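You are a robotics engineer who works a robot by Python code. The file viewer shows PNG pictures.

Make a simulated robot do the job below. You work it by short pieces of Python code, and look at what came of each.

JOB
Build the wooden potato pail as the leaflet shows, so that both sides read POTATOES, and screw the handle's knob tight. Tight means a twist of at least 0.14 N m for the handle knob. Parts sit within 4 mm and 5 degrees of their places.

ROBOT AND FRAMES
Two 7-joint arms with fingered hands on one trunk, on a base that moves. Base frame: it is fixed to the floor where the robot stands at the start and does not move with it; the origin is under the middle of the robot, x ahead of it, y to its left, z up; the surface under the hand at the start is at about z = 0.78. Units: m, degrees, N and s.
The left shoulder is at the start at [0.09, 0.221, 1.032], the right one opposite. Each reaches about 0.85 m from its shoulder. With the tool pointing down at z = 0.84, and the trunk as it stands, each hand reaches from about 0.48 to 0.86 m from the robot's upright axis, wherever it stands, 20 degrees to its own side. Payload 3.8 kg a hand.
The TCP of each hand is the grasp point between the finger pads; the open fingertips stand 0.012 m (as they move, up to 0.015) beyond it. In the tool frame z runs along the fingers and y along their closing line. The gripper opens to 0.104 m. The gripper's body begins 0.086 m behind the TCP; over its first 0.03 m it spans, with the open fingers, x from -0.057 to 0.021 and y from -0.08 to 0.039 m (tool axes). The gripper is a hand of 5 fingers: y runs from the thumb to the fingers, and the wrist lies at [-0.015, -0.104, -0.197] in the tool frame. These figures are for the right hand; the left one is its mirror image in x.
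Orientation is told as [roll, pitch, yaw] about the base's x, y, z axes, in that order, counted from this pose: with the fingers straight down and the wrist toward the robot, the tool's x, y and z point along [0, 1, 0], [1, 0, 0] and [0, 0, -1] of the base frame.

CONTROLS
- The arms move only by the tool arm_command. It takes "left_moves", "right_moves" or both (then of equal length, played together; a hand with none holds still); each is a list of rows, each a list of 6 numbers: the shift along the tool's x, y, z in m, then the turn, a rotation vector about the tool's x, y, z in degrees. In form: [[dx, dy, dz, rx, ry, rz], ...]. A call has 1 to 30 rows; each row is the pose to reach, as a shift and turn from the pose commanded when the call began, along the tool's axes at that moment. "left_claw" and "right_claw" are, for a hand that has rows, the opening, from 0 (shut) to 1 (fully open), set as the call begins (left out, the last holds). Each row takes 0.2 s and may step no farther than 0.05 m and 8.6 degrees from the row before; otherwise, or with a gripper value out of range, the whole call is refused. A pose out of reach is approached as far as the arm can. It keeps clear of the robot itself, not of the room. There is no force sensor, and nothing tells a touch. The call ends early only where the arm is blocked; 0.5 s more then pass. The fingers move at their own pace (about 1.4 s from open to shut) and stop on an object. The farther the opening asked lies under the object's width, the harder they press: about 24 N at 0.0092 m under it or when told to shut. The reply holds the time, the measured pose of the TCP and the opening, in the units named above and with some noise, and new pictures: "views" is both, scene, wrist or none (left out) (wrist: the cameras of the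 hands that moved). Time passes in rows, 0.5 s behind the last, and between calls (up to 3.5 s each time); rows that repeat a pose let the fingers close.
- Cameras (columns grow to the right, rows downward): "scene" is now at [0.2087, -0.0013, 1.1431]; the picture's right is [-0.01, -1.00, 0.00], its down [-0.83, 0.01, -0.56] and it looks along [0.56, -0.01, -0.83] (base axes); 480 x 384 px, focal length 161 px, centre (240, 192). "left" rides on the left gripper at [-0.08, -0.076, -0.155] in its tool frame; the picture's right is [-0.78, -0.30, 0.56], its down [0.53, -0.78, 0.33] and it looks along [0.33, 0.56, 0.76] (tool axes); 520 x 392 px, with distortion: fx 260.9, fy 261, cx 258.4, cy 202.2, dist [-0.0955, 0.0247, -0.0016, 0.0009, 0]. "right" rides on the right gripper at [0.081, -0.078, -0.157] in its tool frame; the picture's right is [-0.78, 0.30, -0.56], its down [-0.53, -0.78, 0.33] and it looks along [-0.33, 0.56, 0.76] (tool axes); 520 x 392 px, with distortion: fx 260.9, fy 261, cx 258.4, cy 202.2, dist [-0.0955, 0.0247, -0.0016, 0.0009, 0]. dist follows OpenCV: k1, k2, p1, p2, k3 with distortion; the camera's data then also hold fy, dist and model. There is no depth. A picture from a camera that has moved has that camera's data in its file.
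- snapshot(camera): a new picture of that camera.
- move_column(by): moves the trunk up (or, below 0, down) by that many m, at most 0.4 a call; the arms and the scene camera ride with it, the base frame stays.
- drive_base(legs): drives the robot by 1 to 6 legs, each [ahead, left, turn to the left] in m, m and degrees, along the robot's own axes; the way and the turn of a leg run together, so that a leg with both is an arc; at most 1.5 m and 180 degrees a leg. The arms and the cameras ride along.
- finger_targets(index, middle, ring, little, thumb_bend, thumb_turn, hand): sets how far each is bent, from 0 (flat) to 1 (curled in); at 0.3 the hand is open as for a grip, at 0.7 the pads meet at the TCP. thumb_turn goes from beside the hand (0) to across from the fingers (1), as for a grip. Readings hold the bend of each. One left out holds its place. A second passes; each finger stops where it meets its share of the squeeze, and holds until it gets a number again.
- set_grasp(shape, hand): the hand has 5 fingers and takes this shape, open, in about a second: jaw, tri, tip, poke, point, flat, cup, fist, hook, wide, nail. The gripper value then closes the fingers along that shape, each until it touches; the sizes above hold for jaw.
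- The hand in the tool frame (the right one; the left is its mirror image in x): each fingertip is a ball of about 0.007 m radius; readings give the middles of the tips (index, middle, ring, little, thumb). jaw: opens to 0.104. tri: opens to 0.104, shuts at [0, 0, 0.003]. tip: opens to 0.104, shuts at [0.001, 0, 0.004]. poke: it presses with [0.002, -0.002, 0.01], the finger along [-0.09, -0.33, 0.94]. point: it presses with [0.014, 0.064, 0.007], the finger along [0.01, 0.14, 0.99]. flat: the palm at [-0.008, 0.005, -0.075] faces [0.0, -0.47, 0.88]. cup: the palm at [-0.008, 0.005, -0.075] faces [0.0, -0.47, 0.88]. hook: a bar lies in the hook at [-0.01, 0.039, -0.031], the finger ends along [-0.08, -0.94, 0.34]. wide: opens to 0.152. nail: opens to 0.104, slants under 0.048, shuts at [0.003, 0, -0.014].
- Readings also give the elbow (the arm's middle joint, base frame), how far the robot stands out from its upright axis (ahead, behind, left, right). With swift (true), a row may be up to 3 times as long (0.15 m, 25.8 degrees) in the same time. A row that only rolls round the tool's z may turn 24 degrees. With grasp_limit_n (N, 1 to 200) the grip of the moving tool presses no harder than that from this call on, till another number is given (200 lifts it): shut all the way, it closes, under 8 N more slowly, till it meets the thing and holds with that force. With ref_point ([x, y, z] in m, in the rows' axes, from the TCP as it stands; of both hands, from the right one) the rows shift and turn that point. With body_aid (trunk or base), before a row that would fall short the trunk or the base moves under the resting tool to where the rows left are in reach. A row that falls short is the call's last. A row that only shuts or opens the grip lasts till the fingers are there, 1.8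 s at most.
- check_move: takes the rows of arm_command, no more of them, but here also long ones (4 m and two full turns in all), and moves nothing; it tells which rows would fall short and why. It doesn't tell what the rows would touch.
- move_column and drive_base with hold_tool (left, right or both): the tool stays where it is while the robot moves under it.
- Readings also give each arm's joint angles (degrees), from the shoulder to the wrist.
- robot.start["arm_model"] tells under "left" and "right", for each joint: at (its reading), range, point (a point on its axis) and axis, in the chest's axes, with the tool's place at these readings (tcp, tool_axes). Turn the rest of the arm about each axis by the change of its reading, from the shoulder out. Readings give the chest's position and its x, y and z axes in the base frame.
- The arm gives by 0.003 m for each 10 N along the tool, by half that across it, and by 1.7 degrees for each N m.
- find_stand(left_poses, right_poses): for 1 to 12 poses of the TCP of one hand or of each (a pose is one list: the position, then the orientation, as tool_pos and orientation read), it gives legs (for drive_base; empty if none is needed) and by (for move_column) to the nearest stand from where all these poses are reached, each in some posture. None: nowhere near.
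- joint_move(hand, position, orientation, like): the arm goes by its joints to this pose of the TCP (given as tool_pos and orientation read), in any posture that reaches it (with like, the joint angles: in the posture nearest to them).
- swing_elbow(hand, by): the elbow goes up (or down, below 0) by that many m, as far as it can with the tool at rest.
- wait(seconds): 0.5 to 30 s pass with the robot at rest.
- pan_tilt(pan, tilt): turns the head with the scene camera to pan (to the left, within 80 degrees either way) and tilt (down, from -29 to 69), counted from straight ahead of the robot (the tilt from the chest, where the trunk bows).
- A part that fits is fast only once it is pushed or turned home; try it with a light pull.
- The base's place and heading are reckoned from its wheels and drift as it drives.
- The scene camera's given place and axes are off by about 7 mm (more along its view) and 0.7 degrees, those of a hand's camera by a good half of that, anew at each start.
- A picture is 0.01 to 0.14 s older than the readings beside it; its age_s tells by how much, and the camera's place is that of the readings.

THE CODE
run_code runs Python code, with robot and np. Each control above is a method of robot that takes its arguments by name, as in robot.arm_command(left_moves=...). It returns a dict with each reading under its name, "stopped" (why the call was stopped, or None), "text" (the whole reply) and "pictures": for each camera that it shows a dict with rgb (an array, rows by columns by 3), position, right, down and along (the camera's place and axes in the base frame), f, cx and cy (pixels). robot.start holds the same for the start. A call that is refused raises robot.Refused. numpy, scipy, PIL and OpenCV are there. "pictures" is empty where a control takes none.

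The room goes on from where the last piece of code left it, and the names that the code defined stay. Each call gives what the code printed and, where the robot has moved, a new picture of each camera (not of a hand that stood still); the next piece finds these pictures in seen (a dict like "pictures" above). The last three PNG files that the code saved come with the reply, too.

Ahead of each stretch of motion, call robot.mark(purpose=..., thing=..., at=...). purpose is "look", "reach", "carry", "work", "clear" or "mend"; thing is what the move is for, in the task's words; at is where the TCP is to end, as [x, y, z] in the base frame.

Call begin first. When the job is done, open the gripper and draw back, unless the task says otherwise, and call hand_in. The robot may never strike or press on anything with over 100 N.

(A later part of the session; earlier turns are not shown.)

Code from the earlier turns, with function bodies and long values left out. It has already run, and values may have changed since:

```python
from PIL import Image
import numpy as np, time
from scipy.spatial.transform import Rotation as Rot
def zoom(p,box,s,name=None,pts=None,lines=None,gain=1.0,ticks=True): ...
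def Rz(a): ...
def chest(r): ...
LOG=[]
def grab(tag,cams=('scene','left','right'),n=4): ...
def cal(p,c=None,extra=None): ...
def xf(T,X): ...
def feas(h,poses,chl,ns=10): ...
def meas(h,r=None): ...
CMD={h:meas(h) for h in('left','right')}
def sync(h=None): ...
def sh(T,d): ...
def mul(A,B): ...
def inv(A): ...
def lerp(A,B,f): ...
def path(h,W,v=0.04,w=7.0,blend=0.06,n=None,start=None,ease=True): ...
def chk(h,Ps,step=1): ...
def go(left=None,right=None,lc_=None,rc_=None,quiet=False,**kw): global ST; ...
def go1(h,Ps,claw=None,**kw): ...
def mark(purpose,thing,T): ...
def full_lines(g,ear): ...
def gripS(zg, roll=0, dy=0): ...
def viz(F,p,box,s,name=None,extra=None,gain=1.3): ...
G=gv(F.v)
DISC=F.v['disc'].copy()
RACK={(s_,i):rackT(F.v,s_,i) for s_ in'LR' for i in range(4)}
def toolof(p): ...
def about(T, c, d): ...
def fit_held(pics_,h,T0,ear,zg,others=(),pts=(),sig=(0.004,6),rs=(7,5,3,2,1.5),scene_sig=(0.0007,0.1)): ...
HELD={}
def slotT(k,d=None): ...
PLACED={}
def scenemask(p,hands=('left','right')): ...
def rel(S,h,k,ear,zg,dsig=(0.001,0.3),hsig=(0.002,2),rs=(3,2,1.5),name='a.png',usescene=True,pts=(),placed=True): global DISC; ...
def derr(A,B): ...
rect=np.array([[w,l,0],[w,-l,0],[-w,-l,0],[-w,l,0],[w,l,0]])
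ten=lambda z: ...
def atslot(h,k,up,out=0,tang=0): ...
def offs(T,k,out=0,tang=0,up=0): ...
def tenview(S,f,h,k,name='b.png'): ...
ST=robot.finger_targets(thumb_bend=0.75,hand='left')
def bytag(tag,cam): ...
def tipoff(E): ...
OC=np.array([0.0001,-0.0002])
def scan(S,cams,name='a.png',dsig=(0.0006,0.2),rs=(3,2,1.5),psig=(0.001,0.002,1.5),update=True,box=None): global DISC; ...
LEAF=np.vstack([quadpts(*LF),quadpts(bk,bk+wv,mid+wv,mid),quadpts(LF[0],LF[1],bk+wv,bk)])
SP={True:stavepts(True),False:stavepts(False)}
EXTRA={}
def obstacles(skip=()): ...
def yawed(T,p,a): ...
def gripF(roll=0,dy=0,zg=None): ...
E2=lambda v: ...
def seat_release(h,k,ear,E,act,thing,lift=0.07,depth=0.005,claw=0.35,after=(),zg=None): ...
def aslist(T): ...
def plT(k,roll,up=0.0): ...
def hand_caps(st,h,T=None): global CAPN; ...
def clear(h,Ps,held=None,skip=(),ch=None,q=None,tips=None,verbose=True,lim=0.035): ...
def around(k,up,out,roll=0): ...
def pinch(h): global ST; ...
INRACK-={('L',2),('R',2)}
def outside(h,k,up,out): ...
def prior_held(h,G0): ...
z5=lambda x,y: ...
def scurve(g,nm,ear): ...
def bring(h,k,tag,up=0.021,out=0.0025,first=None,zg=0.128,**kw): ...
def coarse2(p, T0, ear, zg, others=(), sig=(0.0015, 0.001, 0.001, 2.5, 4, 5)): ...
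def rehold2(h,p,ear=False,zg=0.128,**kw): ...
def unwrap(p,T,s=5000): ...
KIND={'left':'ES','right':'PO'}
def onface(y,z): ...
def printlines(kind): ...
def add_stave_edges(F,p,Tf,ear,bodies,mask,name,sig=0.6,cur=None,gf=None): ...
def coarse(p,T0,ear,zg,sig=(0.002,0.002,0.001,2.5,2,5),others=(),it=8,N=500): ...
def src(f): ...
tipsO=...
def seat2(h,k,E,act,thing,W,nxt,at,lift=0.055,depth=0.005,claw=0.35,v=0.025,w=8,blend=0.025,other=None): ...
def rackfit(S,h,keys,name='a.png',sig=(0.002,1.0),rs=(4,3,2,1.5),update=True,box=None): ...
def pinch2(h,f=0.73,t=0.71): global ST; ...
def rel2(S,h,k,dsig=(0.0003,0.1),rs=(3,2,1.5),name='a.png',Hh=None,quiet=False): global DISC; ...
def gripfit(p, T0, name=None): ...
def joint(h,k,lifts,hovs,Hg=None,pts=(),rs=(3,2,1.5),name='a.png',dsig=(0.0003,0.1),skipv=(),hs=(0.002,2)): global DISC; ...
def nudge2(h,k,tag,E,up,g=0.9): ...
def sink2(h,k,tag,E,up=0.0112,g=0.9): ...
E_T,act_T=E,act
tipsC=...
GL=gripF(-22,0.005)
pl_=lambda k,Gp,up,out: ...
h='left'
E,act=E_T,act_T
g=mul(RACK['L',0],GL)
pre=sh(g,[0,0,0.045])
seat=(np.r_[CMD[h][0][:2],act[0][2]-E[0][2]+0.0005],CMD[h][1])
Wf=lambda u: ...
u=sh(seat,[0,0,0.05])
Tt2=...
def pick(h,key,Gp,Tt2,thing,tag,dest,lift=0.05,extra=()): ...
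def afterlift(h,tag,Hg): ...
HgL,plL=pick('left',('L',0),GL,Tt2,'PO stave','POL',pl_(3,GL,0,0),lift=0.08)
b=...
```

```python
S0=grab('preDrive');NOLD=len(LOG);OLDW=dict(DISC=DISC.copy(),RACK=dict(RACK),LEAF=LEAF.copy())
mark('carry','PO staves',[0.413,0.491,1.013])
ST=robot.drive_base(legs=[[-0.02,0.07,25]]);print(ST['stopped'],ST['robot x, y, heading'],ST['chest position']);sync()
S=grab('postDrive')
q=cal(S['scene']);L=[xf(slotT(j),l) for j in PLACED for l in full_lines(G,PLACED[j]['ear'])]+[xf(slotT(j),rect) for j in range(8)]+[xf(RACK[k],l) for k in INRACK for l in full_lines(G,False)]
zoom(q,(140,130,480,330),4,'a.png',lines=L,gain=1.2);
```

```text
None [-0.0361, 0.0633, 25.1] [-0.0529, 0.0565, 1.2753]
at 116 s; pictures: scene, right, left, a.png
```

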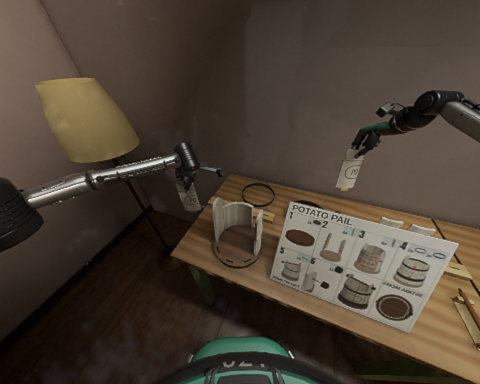

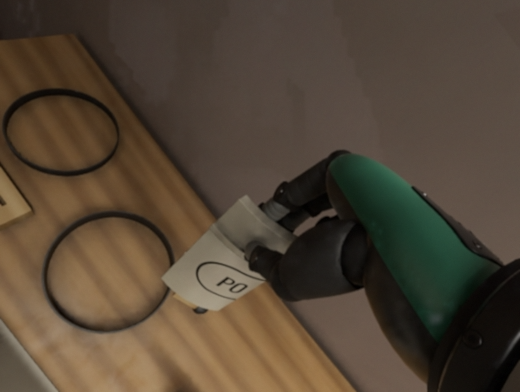

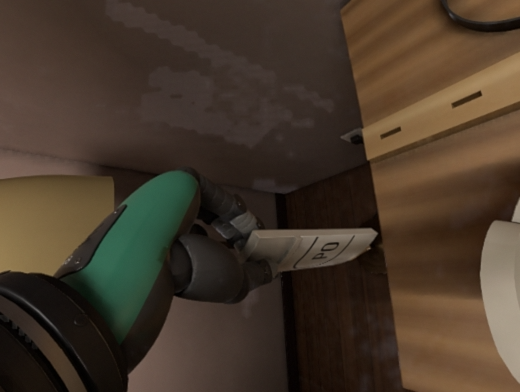

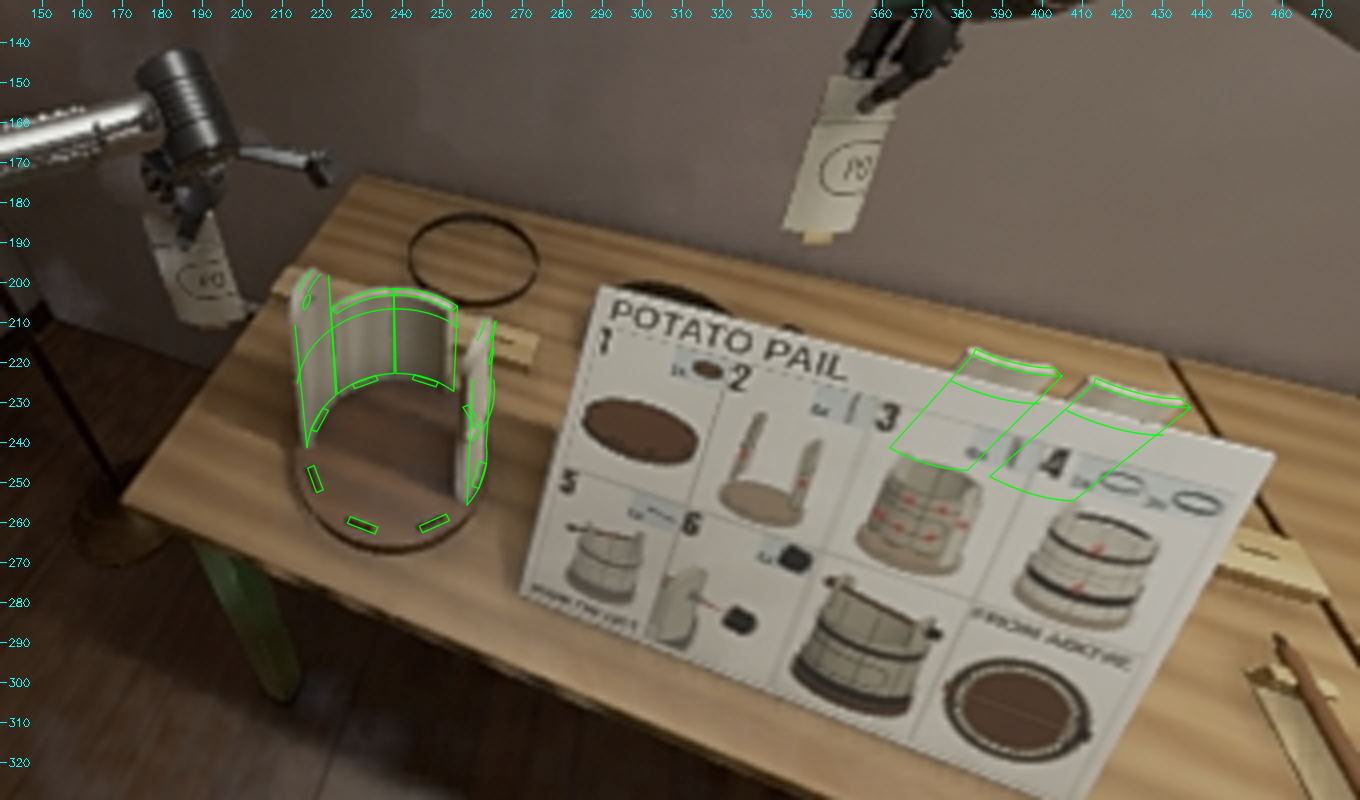

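```python
f=scan(S,['scene'],name='b.png',dsig=(0.003,0.6),psig=(0.0004,0.0005,0.7))
h='right';KIND[h]='PO'
T,f=fit_held([S[h],S['scene']],h,mul(toolof(S[h]),HELD[h]),False,0.128,rs=(4,3,2,1.5));old=HELD[h];HELD[h]=mul(inv(toolof(S[h])),T);print(derr(HELD[h],old))
D=mul(gripS(0.131),HELD[h]);print(np.round(inv(HELD[h])[0]*1e3,1),np.round(np.degrees(Rot.from_matrix(D[1]).as_rotvec()),1),round(f.rms,2))
Image.fromarray(viz(f,S[h],(100,170,320,330),5,extra=[(xf(T,ten(-0.015)),1)])).save('a.png');plR=S[h]
print(np.round(aslist(CMD[h]),3),np.round(aslist(atslot(h,7,0)),3))
via=atslot(h,7,0.04,0.04);tg=atslot(h,7,0.022,0.008)
m1=lerp(CMD[h],via,0.6);m1=(np.array([0.60,0.10,1.07]),m1[1])
P=path(h,[m1,via],v=0.035,w=8,blend=0.05);P=P[:-2]+path(h,[tg],start=P[-3],v=0.008,w=3,ease=False)
b,tr=clear(h,P+[atslot(h,7,0.018),atslot(h,7,-0.004)],SP[False],lim=0.06)
print(chk(h,P+[atslot(h,7,0.018),atslot(h,7,-0.004)]))
```

```text
disc [0.3924 0.2678 0.8025 3.0684] moved [-1.2  3.2  0.1] 0.46 rms 0.68
  slot 0 [-0.1  0.4  0.1] [-0.8  0.4 -0.6] sd z 0.5
  slot 1 [ 0.1 -0.   0.2] [-0.   1.5  0. ] sd z 0.5
  slot 2 [-0.1 -0.   0. ] [0.3 0.1 0.1] sd z 0.5
  slot 6 [ 0.2 -0.1 -0.1] [0.4 0.2 0.1] sd z 0.5
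(array([0.3, 0. , 0.2]), array([0.04, 0.08, 0.18]))
[  1.7   0.6 130. ] [  4.  -11.9  -4.6] 0.44
[ 0.702 -0.067  1.122  5.1    0.1   27.   ] [  0.461   0.207   0.932   3.542 -12.068 142.311]
right 26 rows; ik err 0.0 q end [  66.   15.  -63.   37.  107.  -94. -100.] | slot6-held 0@25, slot0-held 1@25, slot0-f3 8@25, slot6-f0 10@25, leaf-cam 26@25, leaf-held 48@15, slot1-f3 50@25
every row is in reach
right fingertips at the last pose, as now bent (base frame): [[0.444, 0.212, 0.928], [0.455, 0.225, 0.924], [0.493, 0.218, 0.98], [0.503, 0.226, 0.986], [0.462, 0.204, 0.929]]
at 116 s; pictures: scene, b.png, a.png
```

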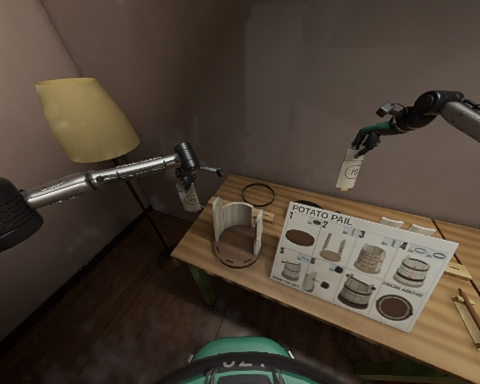

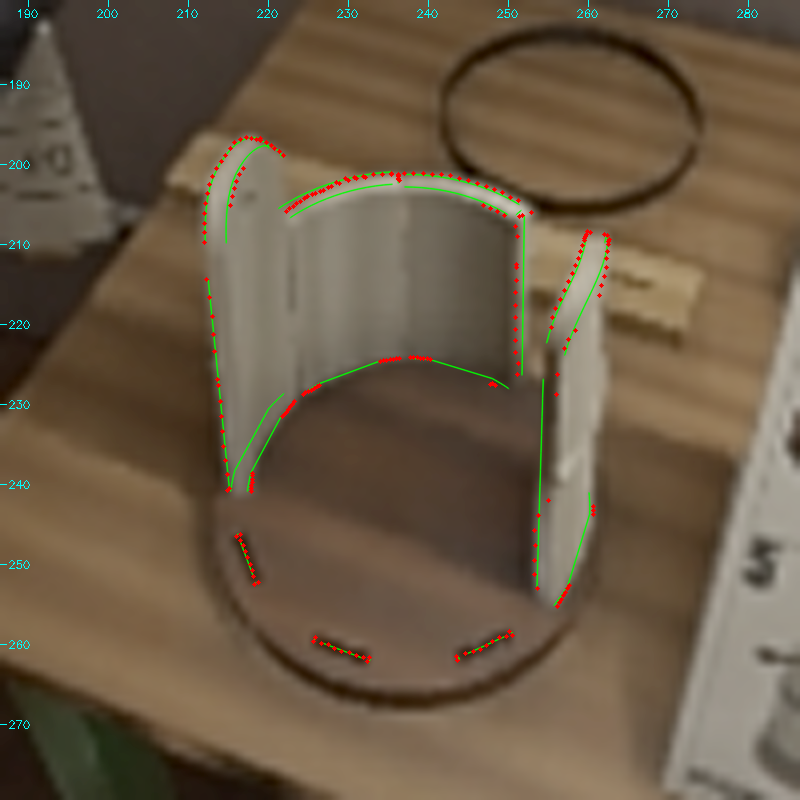

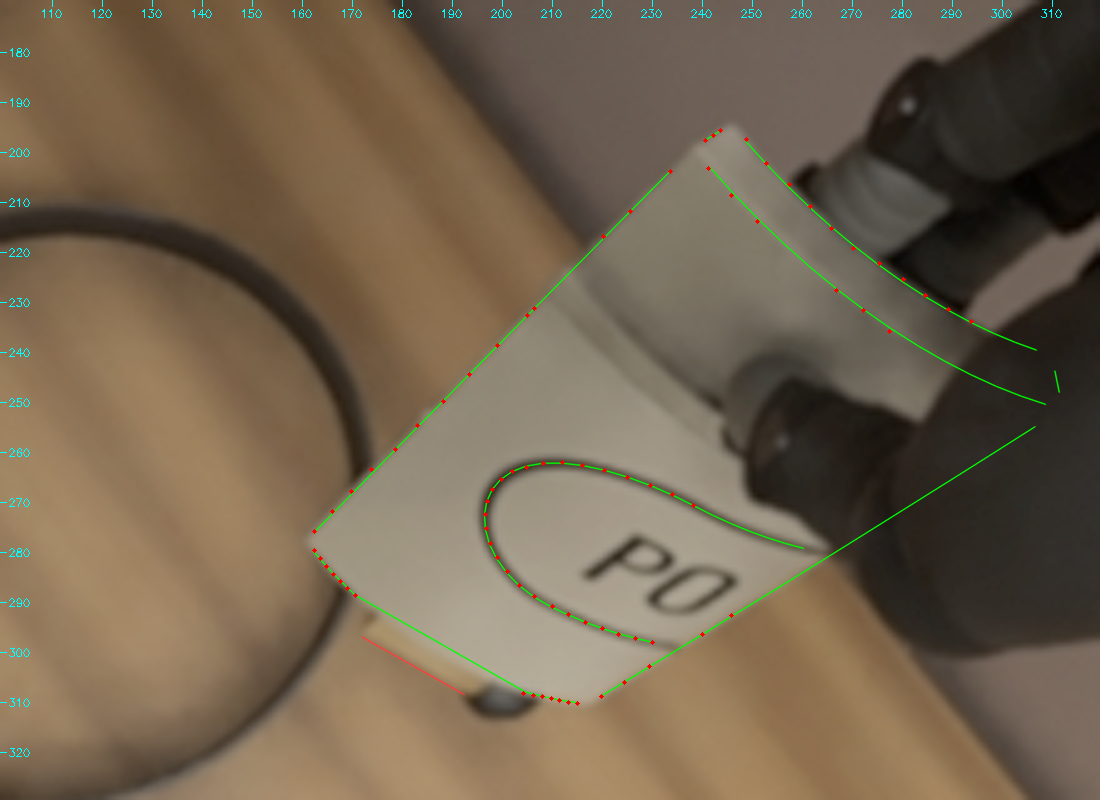

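```python
def drift():
    global LEAF
    d0=OLDW['DISC'];R=Rz(DISC[3]-d0[3]);B=(np.r_[DISC[:2],d0[2]]-R@d0[:3],R);LEAF=xf(B,OLDW['LEAF'])
    for k in INRACK:RACK[k]=mul(B,OLDW['RACK'][k])
    return B
drift()
via=atslot(h,7,0.04,0.045);tg=atslot(h,7,0.023,0.012)
m1=lerp(CMD[h],via,0.6);m1=(np.array([0.60,0.10,1.07]),m1[1])
P=path(h,[m1,via],v=0.035,w=8,blend=0.05);P=P[:-2]+path(h,[tg],start=P[-3],v=0.009,w=3,ease=False)
b,tr=clear(h,P,SP[False],lim=0.06)
mark('carry','PO stave',atslot(h,7,0));go1(h,P)
S=grab('hovPOR',(h,'scene'));CTX=dict(lifts=[plR],hovs=[S],Hg=None)
E,f=joint(h,7,**CTX,dsig=(0.002,0.5),rs=(5,4,3,2,1.5),hs=(0.0007,0.7))
```

```text
right 23 rows; ik err 0.0 q end [ 68.  17. -62.  40. 108. -96. -98.] | slot6-held 6@22, slot0-held 6@22, slot6-f0 12@22, slot0-f1 16@22, leaf-held 44@16, leaf-cam 50@22
t 120.6 stopped None base [-0.036, 0.0632, 25.1] chest [-0.0531, 0.0553, 1.2726]
  right [0.47, 0.1992, 0.9577] [3.5, -12.1, 142.3] open 0.0056 err mm [-0.3  0.5  2.2] deg [ 0.1 -0.  -0. ] q [69.5, 18.2, -65.5, 40.4, 111.5, -95.3, -97.8]
held change [0.1 0.1 0.2] [ 0.  -0.  -0.1] sd [0.4 0.2 0.4] rms 0.53 disc [0.3926 0.2674 0.8025 2.8875]
  hovPOR: (out,tang,up) [12.4  2.4 24.8] deg [0.1 0.1 0.1] tip off [12.24  2.6 ]
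at 121 s; pictures: scene, right, a.png
```

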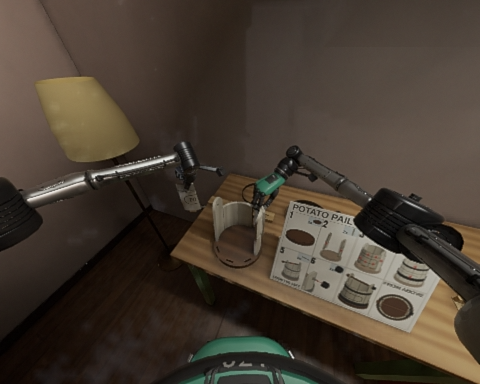

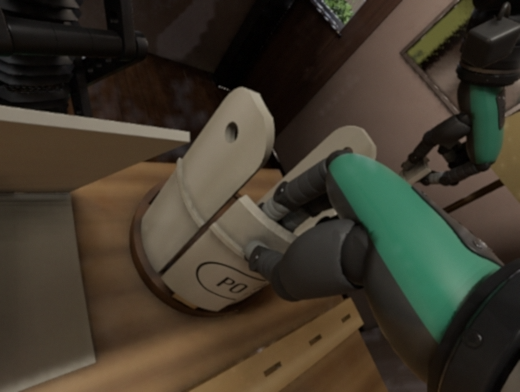

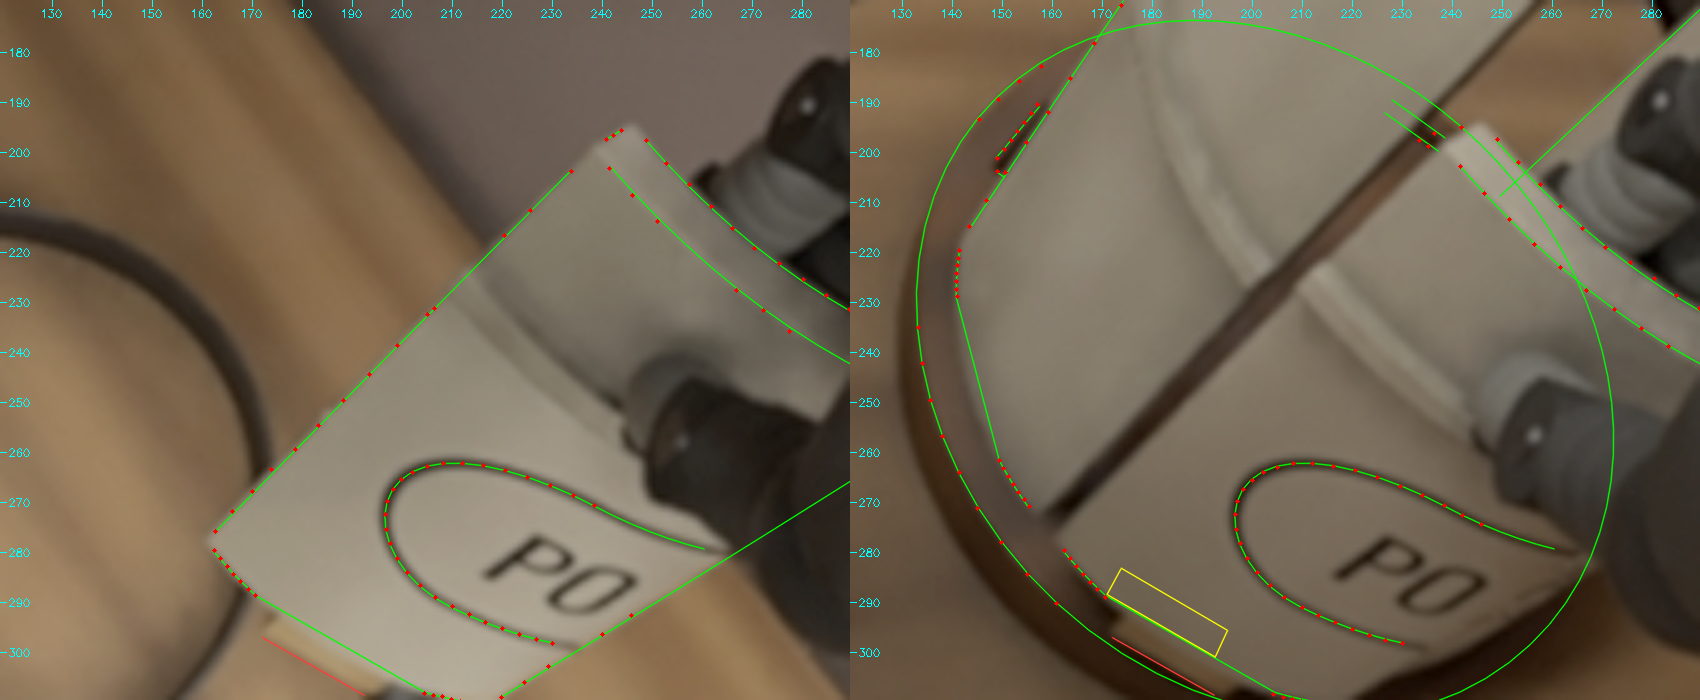

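```python
def nudge2(h,k,tag,E,up,g=1.0,out=0.0,**kw):
    d=(OC+[out,0]-tipoff(E))*g;tgt=offs(CMD[h],k,d[0],d[1],up-E[0][2]);n=max(1,int(np.ceil(np.linalg.norm(tgt[0]-CMD[h][0])/0.004)))
    go1(h,[lerp(CMD[h],tgt,(i+1)/n) for i in range(n)],quiet=True)
    S=grab(tag,(h,'scene'));CTX['hovs']=CTX['hovs'][-2:]+[S];E,f=joint(h,k,**CTX,**kw);tenview(S,f,h,k);return E,S
E,S=nudge2(h,7,'hovPOR2',E,0.0185,out=0.0004,dsig=(0.001,0.3),hs=(0.0007,0.7))
```

```text
held change [ 0.1 -0.   0.1] [ 0.  0. -0.] sd [0.4 0.2 0.4] rms 0.51 disc [0.3927 0.267  0.8025 2.8166]
  hovPOR: (out,tang,up) [12.3  2.5 25. ] deg [0.1 0.1 0.1] tip off [12.2   2.72]
  hovPOR2: (out,tang,up) [ 1.5 -0.3 17.3] deg [0.1 0.  0.1] tip off [ 1.35 -0.05]
at 122 s; pictures: scene, right, a.png, b.png
```

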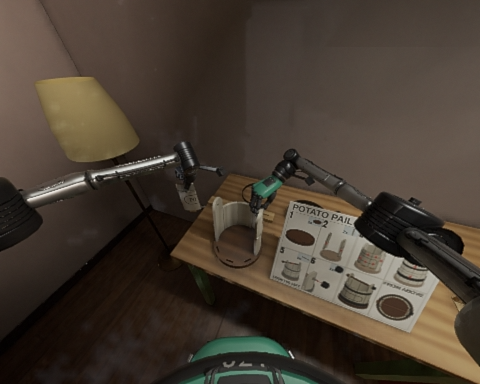

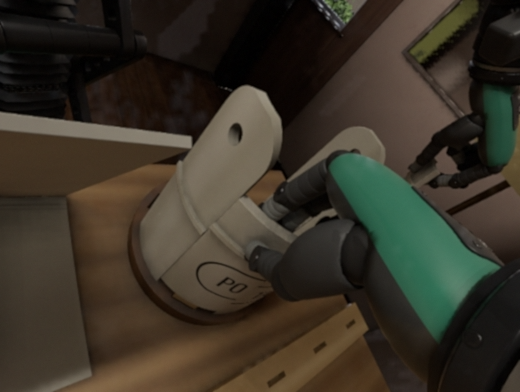

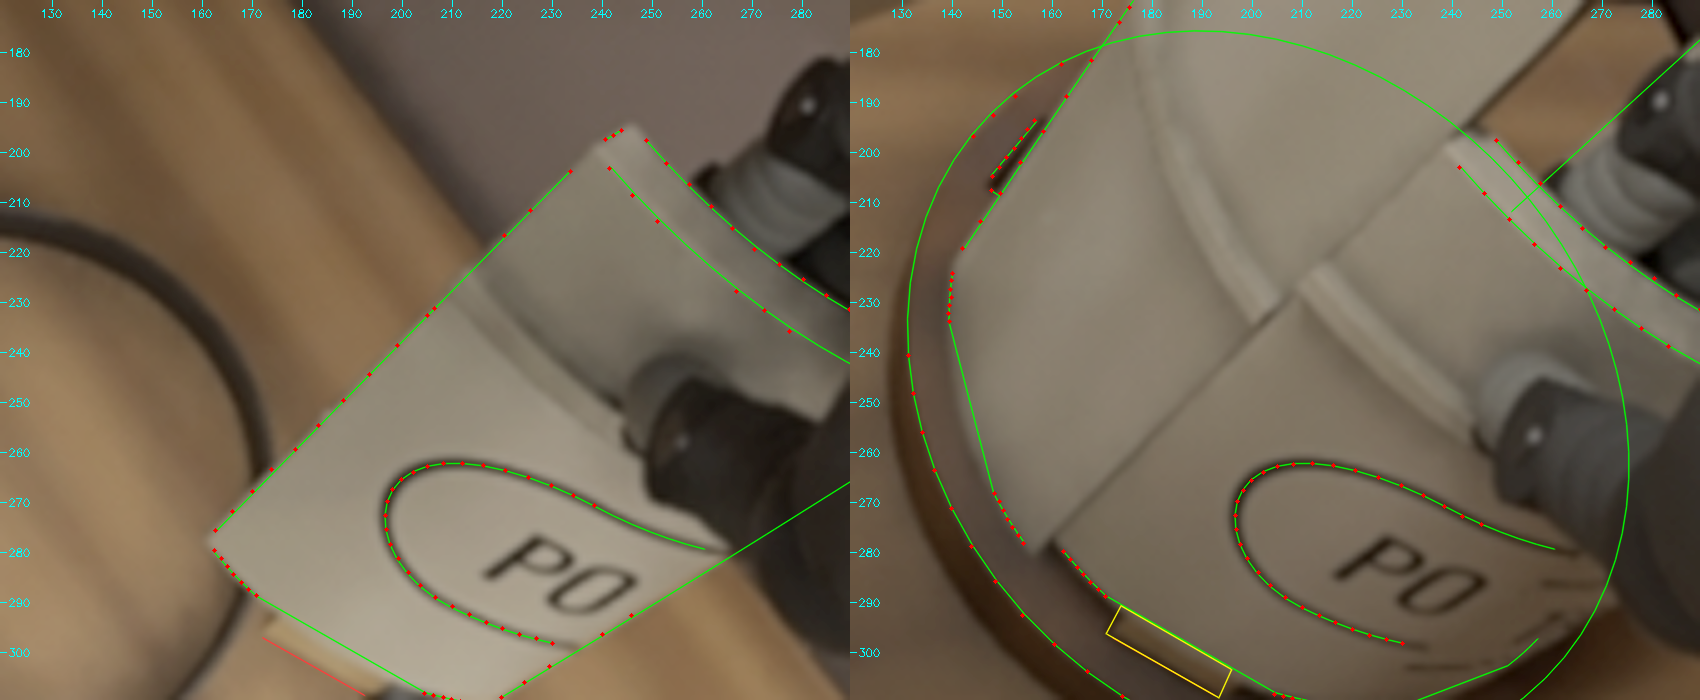

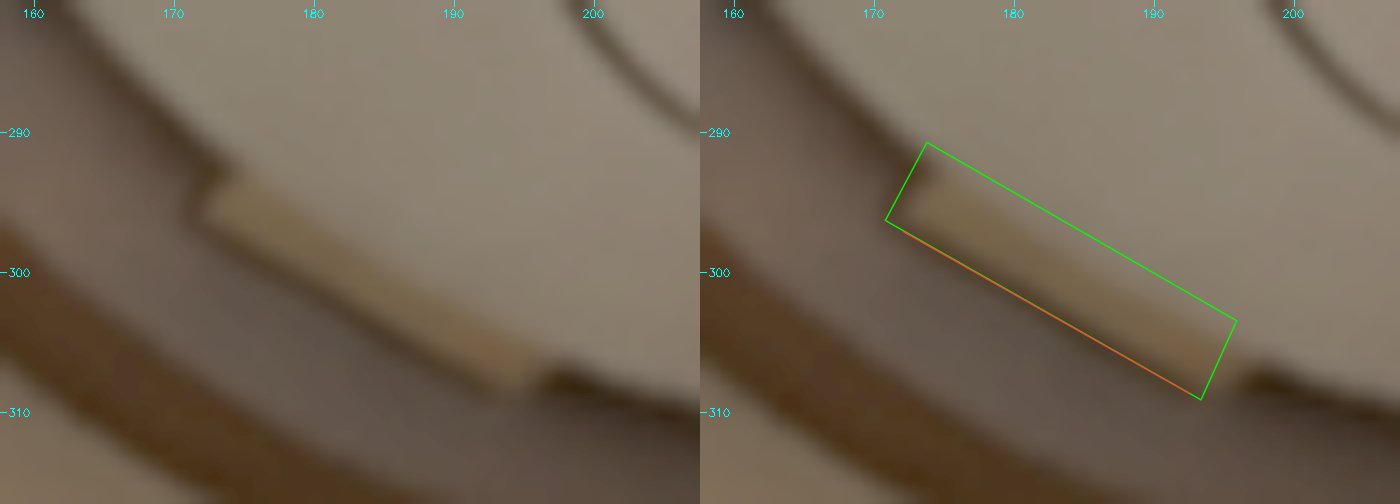

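```python
E,act,S=sink2(h,7,'sinkPOR',E,g=0.95);print(ST[h+'_fingertips'])
```

```text
in slot frame (out,tang,up) mm [-0.8 -1.9 12.2] deg [-0.2 -0.2 -0.9] | shift in hand [ 0.7 -2.1  0.1] [-0.3 -0.3 -0.9] | disc moved [-0.   0.2  0.2] -0.02 | rms 0.60 med 0.26 sd [0.6 0.4 0.6]
   placed 2 [-0.1  0.  -0.1] [-0.1  0.2 -0.1]   placed 6 [-0.2 -0.2  0.2] [0.1 0.2 0.3]   placed 1 [ 0.1 -0.   0.1] [-0.   1.3  0. ]   placed 0 [-0.1  0.1  0.2] [-0.   0.9 -0.4]
fit vs cmd (array([-1. ,  1.6,  1.1]), array([ 0.02,  0.05, -0.07]))
[[0.0062, 0.0162, 0.0057], [-0.0105, 0.0146, 0.0081], [-0.025, -0.0069, -0.0546], [-0.0362, -0.0075, -0.062], [0.0015, -0.0018, -0.0008]]
at 123 s; pictures: scene, right, a.png
```

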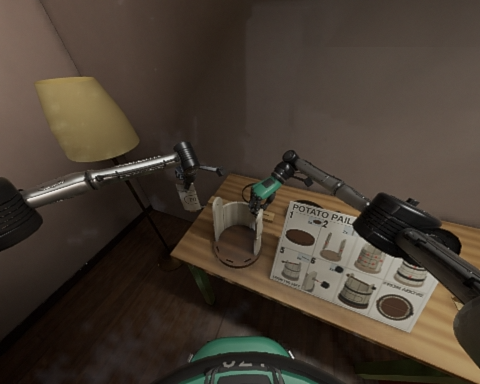

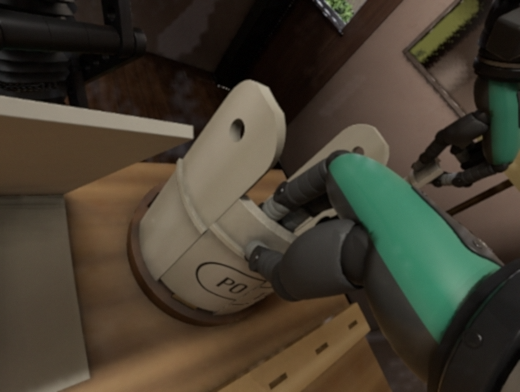

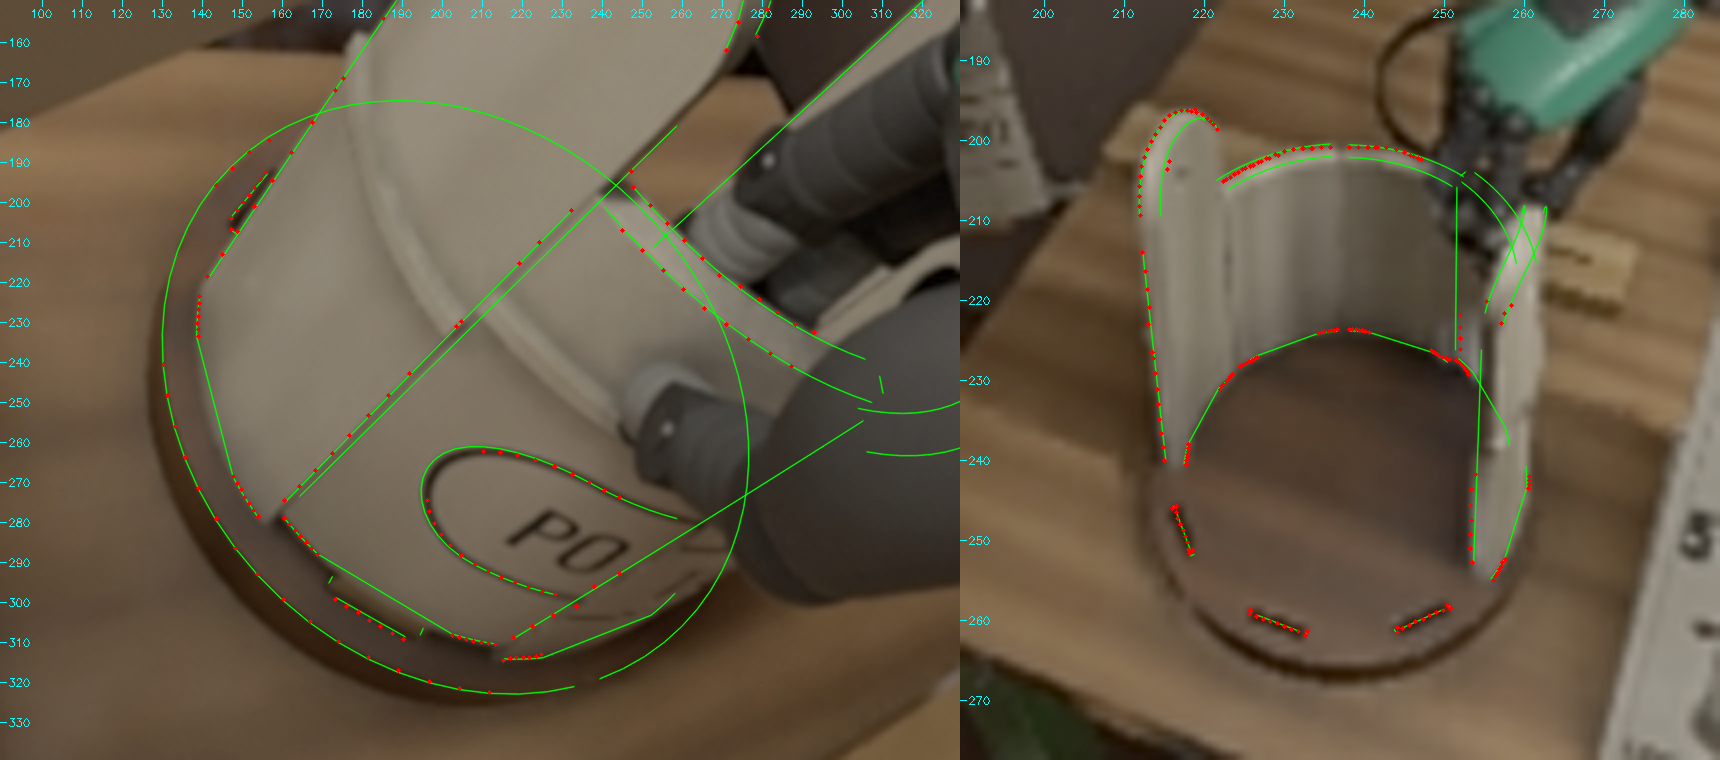

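```python
E_P,act_P,cmdP=E,act,CMD['right'];Dk=DISC.copy()
T,f=fit_held([plR],'right',mul(toolof(plR),HELD['right']),False,0.128,rs=(4,3,2,1.5));Hs=mul(inv(toolof(plR)),T)
E2,f=rel2(S,'right',7,Hh=Hs,name=None);CMD['right']=cmdP;DISC=Dk
drift()
h='right';PLACED[7]=dict(ear=False);mir=lambda t:[[-a,b,c] for a,b,c in t]
old=HELD[h]
for roll,dy in((18,-0.005),(22,-0.005),(25,-0.005)):
    Gp=gripF(roll,dy);g=mul(RACK['R',0],Gp);m,q=feas(h,[aslist(g)],[chest(ST)]);print(roll,'rack',np.round(m),end=' ')
    clear(h,[sh(g,[0,0,0.03]),g],None,q=q[0,0],tips=mir(tipsO),lim=0.05,skip=('rackR0',))
    for pit in(0,4.5):
        HELD[h]=about(inv(Gp),[0,0,0.131],np.radians([0,0,0,0,pit,0]))
        Ps=[outside(h,5,0.03,0.02),outside(h,5,0.02,0.01),outside(h,5,0.02,0),outside(h,5,-0.004,0)]
        m,q=feas(h,[aslist(Ps[0]),aslist(Ps[-1])],[chest(ST)]);print('   ',pit,np.round(m),end=' ')
        clear(h,Ps,None,q=q[0,0],tips=mir(tipsC),lim=0.05)
HELD[h]=old;del PLACED[7]
```

```text
in slot frame (out,tang,up) mm [-1.3  0.  12.4] deg [0.1 0.2 0.1] tip off [-1.4   0.22] | tool fit-read [ 0.4 -0.4  0.1] | disc moved [-0.1  0.1  0.1] -0.01 | rms 0.52
18 rack [[46.]] right 2 rows; ik err 0.0 q end [ 32.  83. -49.  98.  39. -56.  49.] | leaf-cam 24@1, rackR1-f3 42@1
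    0 [[16. 23.]] right 4 rows; ik err 0.0 q end [ 50.  31. -79. 121.  13. -91.  52.] | slot6-f3 2@3
    4.5 [[19. 23.]] right 4 rows; ik err 0.0 q end [  89.   26. -113.  118. -141.   78. -104.] | slot6-f3 5@3
22 rack [[46.]] right 2 rows; ik err 0.0 q end [ 26.  80. -42.  98.  34. -61.  48.] | leaf-cam 18@1, rackR1-f1 45@1
    0 [[18. 24.]] right 4 rows; ik err 0.0 q end [ 69.  29. -97. 120.  21. -91.  65.] | slot6-f3 5@3
    4.5 [[20. 18.]] right 4 rows; ik err 0.0 q end [  91.   22. -115.  117. -140.   81. -103.] | slot6-f3 7@3
25 rack [[46.]] right 2 rows; ik err 0.0 q end [ 55.  81. -74.  98.  34. -61.  52.] | leaf-cam 16@1, rackR1-f1 45@1
    0 [[18. 20.]] right 4 rows; ik err 0.0 q end [  97.   17. -123.  119. -142.   81.  -94.] | slot6-f3 8@3
    4.5 [[20. 26.]] right 4 rows; ik err 0.0 q end [  77.   25. -103.  116.   31.  -91.   67.] | slot6-f3 10@3
at 123 s; pictures: none, as the robot has not moved
```

```python
p2=bytag('hovPOR2','right');a=zoom(p2,(140,255,235,325),9,gain=1.9);b=zoom(S['right'],(140,255,235,325),9,gain=1.9);Image.fromarray(np.hstack([a,b])).save('a.png')
print([np.round(np.array(p['st']['right_tool_pos']),4) for p in(p2,S['right'])])
```

```text
[array([0.4613, 0.2032, 0.9499]), array([0.4593, 0.2065, 0.9446])]
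at 123 s; pictures: a.png
```

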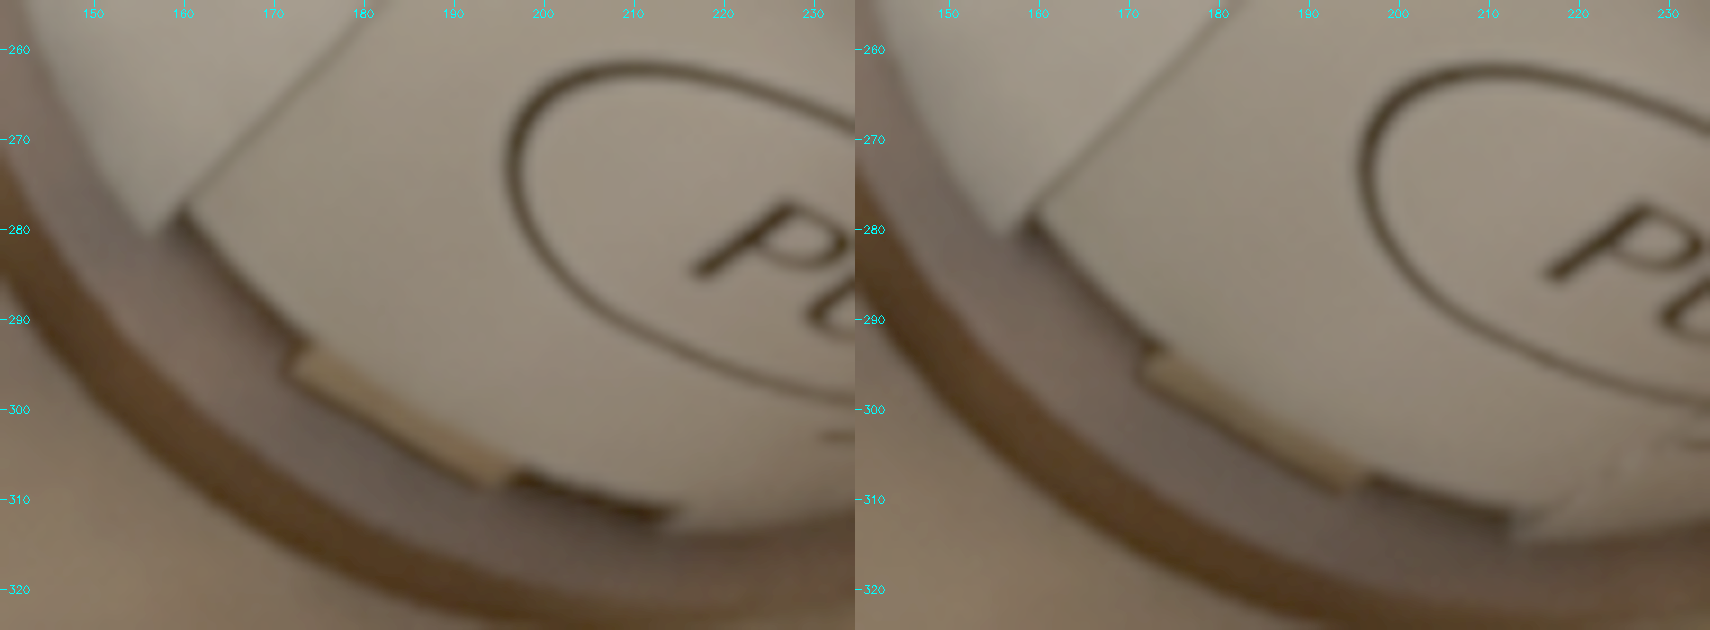

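```python
def press(h,k,E,act,thing,d=(0,0),depth=0.005):
    seat=offs((np.r_[CMD[h][0][:2],act[0][2]-E[0][2]+0.0005],CMD[h][1]),k,d[0],d[1],0);tgt=sh(seat,[0,0,-depth])
    mark('work',thing,seat);go1(h,path(h,[tgt],v=0.005,ease=False),quiet=True)
    global DISC
    Dk=DISC.copy();Sx=grab('seat%d'%k,(h,'scene'),3);E2,f=rel(Sx,h,k,False,0.128,dsig=(0.0003,0.1),hsig=(0.002,1.5),rs=(4,3,2,1.5),name='b.png');CMD[h]=tgt;DISC=Dk
    return seat,E2
def release(h,k,seat,W,lift=0.055,v=0.025,w=8,blend=0.025):
    u=sh(seat,[0,0,lift]);PLACED[k]=dict(ear=False)
    return [sh(seat,[0,0,-0.003]),sh(seat,[0,0,-0.002]),sh(seat,[0,0,-0.001])]+path(h,[u]+W(u),v=v,w=w,start=seat,blend=blend)
def approach(h,k,W,out=0.012,tang=0.0,up=0.023,vo=0.04,vu=0.035,v=0.035,blend=0.05,start=None):
    P=path(h,list(W)+[atslot(h,k,vu,vo,tang)],v=v,w=8,blend=blend,start=start);return P[:-2]+path(h,[atslot(h,k,up,out,tang)],start=P[-3],v=0.009,w=3,ease=False)
h='right';seat,E2=press(h,7,E_P,act_P,'PO stave',d=(0.0007,0))
G5=gripF(20,-0.006);g=mul(RACK['R',0],G5);pre=sh(g,[0,0,0.045])
Wf=lambda u:[(np.array([0.56,0.13,1.03]),lerp(u,pre,0.3)[1]),(np.array([0.62,-0.10,1.04]),lerp(u,pre,0.75)[1]),pre,sh(g,[0,0,0.03])]
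PR=release(h,7,seat,Wf,v=0.032,blend=0.03);b,tr=clear(h,PR,tips=mir(tipsO),lim=0.05)
KIND['left']='PO';PL=approach('left',3,[],out=0.010,tang=0.002,vo=0.035,v=0.025);b2,tr=clear('left',PL,SP[False],lim=0.05);print(chk('left',PL+[atslot('left',3,0.018),atslot('left',3,-0.004)]));print(chk('right',PR))
```

```text
in slot frame (out,tang,up) mm [ 0.5 -2.1  3.5] deg [-0.1  0.4 -0.9] | shift in hand [ 1.  -1.1  3.4] [-0.1  0.5 -0.1] | disc moved [-0.1 -0.   0.3] -0.01 | rms 0.59 med 0.23 sd [0.7 0.4 0.7]
   placed 2 [-0.  0.  0.] [-0.   0.4 -0. ]   placed 6 [ 0.1 -0.2  0.3] [0.1 0.2 0.5]   placed 1 [ 0.1 -0.   0.1] [-0.   1.4  0. ]   placed 0 [-0.   0.   0.2] [-0.   1.  -0.3]
right 25 rows; ik err 0.0 q end [ 52.  85. -68. 100.  41. -59.  49.] | slot7-f0 2@3, slot0-f3 9@0, slot6-f0 9@2, rackR0-f0 10@24, leaf-cam 27@0, rackR1-f1 47@24
left 14 rows; ik err 0.0 q end [ 73.  53. -92. 124.  43. -53.   9.] | slot2-f0 -2@6, slot2-held 6@13
every row is in reach
left fingertips at the last pose, as now bent (base frame): [[0.33, 0.31, 0.924], [0.341, 0.32, 0.931], [0.326, 0.319, 0.99], [0.332, 0.325, 1.002], [0.32, 0.325, 0.927]]
every row is in reach
right fingertips at the last pose, as now bent (base frame): [[0.622, -0.234, 0.955], [0.62, -0.251, 0.959], [0.598, -0.244, 1.023], [0.597, -0.253, 1.034], [0.604, -0.237, 0.962]]
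at 124 s; pictures: scene, right, b.png
```

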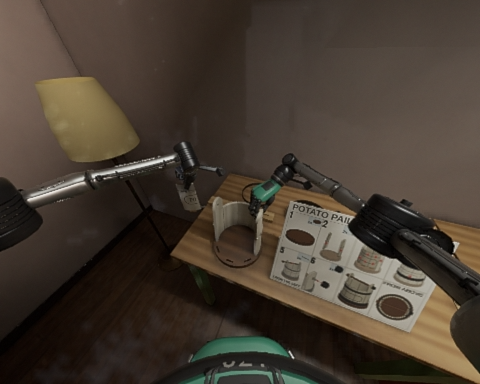

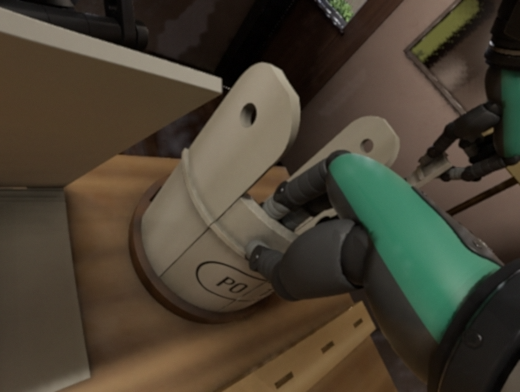

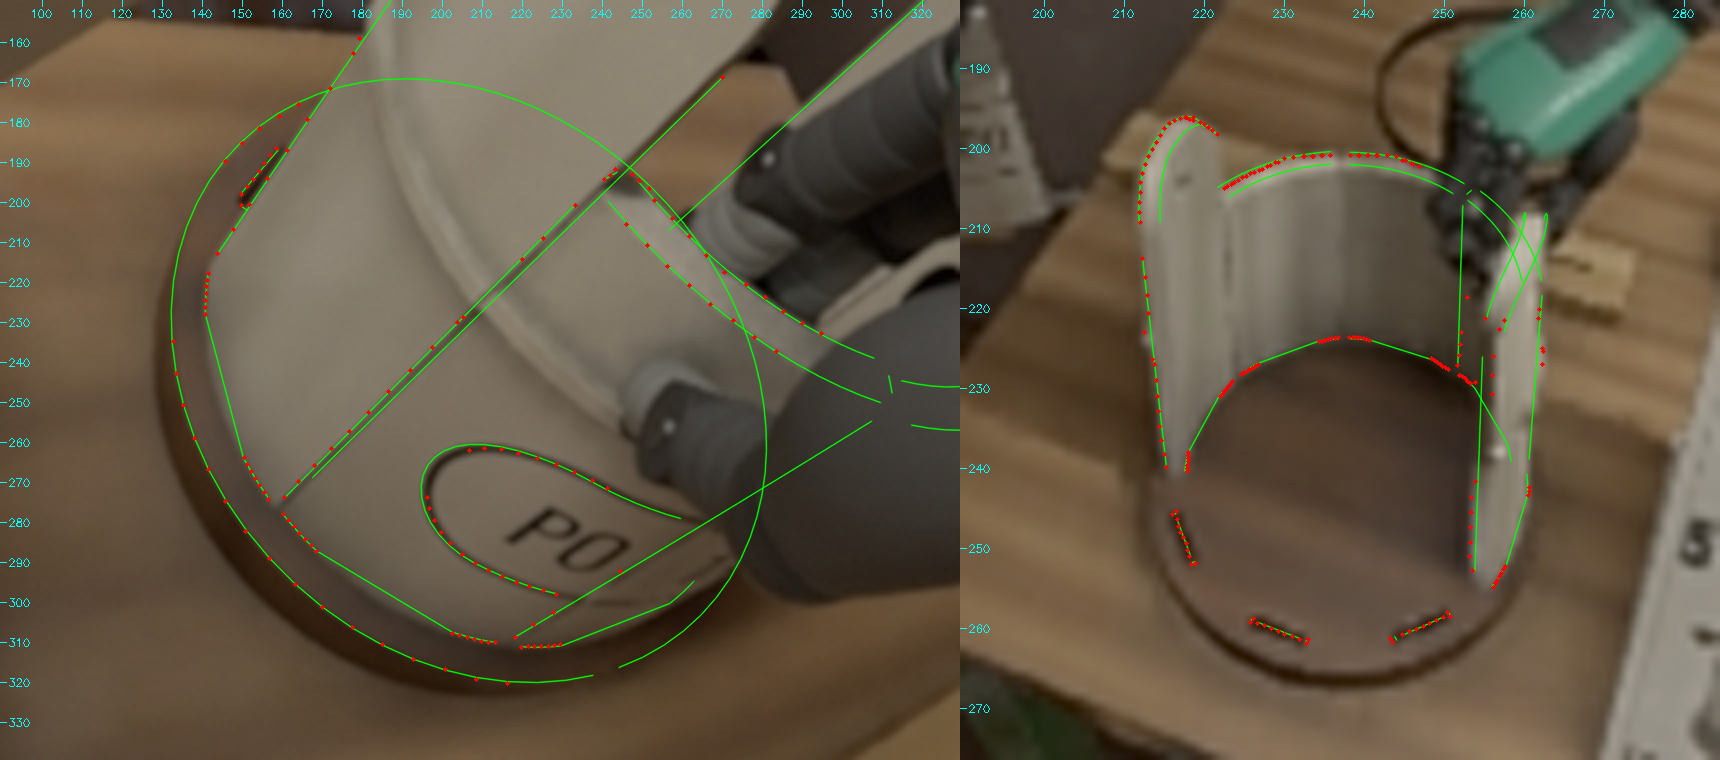

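```python
def release(h,k,seat,W,lift=0.055,v=0.025,w=8,blend=0.025,out=0.0):
    u=offs(seat,k,out,0,lift);PLACED[k]=dict(ear=False)
    return [sh(seat,[0,0,-0.003]),sh(seat,[0,0,-0.002]),sh(seat,[0,0,-0.001])]+path(h,[u]+W(u),v=v,w=w,start=seat,blend=blend)
PR=release('right',7,seat,Wf,v=0.032,blend=0.03,out=-0.006);b,tr=clear('right',PR,tips=mir(tipsO),lim=0.05)
via=atslot('left',3,0.035,0.04,0.004);w1=(np.array([0.315,0.44,0.99]),lerp(CMD['left'],via,0.6)[1])
PL=approach('left',3,[w1],out=0.010,tang=0.002,vo=0.04,v=0.016);b2,tr=clear('left',PL,SP[False],lim=0.05);print(chk('left',PL))
PL=[CMD['left']]*(len(PR)-len(PL))+PL
if min(v[0] for v in b2.values())>0.004:
    mark('carry','PO stave',atslot('left',3,0))
    go(left=PL,right=PR,rc_=0.35)
    S=grab('hovPOL');CTX=dict(lifts=[plL],hovs=[S],Hg=HgL);h='left'
    E,f=joint(h,3,**CTX,dsig=(0.001,0.3),rs=(4,3,2,1.5),hs=(0.001,1))
```

```text
right 25 rows; ik err 0.0 q end [ 52.  85. -68. 100.  41. -59.  49.] | slot7-f0 3@1, slot0-f3 9@0, slot6-f0 9@2, rackR0-f0 10@24, leaf-cam 27@0, rackR1-f1 47@24
left 18 rows; ik err 0.0 q end [ 71.  53. -90. 124.  43. -54.   7.] | slot2-held 6@17, slot2-f3 11@16
every row is in reach
left fingertips at the last pose, as now bent (base frame): [[0.321, 0.315, 0.951], [0.332, 0.325, 0.958], [0.317, 0.324, 1.017], [0.323, 0.33, 1.029], [0.311, 0.33, 0.954]]
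t 129.7 stopped None base [-0.036, 0.0632, 25.1] chest [-0.0534, 0.0561, 1.2743]
  left [0.318, 0.3212, 0.9566] [23.3, 4.5, -40.8] open 0.0044 err mm [-0.8 -0.2 -0.5] deg [-0.1 -0.   0. ] q [79.8, 52.9, -99.4, 123.8, 42.8, -50.0, 12.6]
  right [0.603, -0.2388, 0.9635] [-19.8, 0.0, 2.6] open 0.0364 err mm [-3.1  0.7  1.9] deg [ 0.2  0.  -0. ] q [51.9, 85.7, -67.4, 100.8, 41.2, -59.3, 48.8]
held change [-0.2 -0.1 -0.2] [0.  0.1 0.1] sd [0.2 0.4 0.4] rms 0.49 disc [0.3924 0.2681 0.8027 2.6048]
  hovPOL: (out,tang,up) [ 8.8  3.8 22.2] deg [0.1 0.2 0.3] tip off [8.65 3.98]
at 130 s; pictures: scene, right, left, a.png
```

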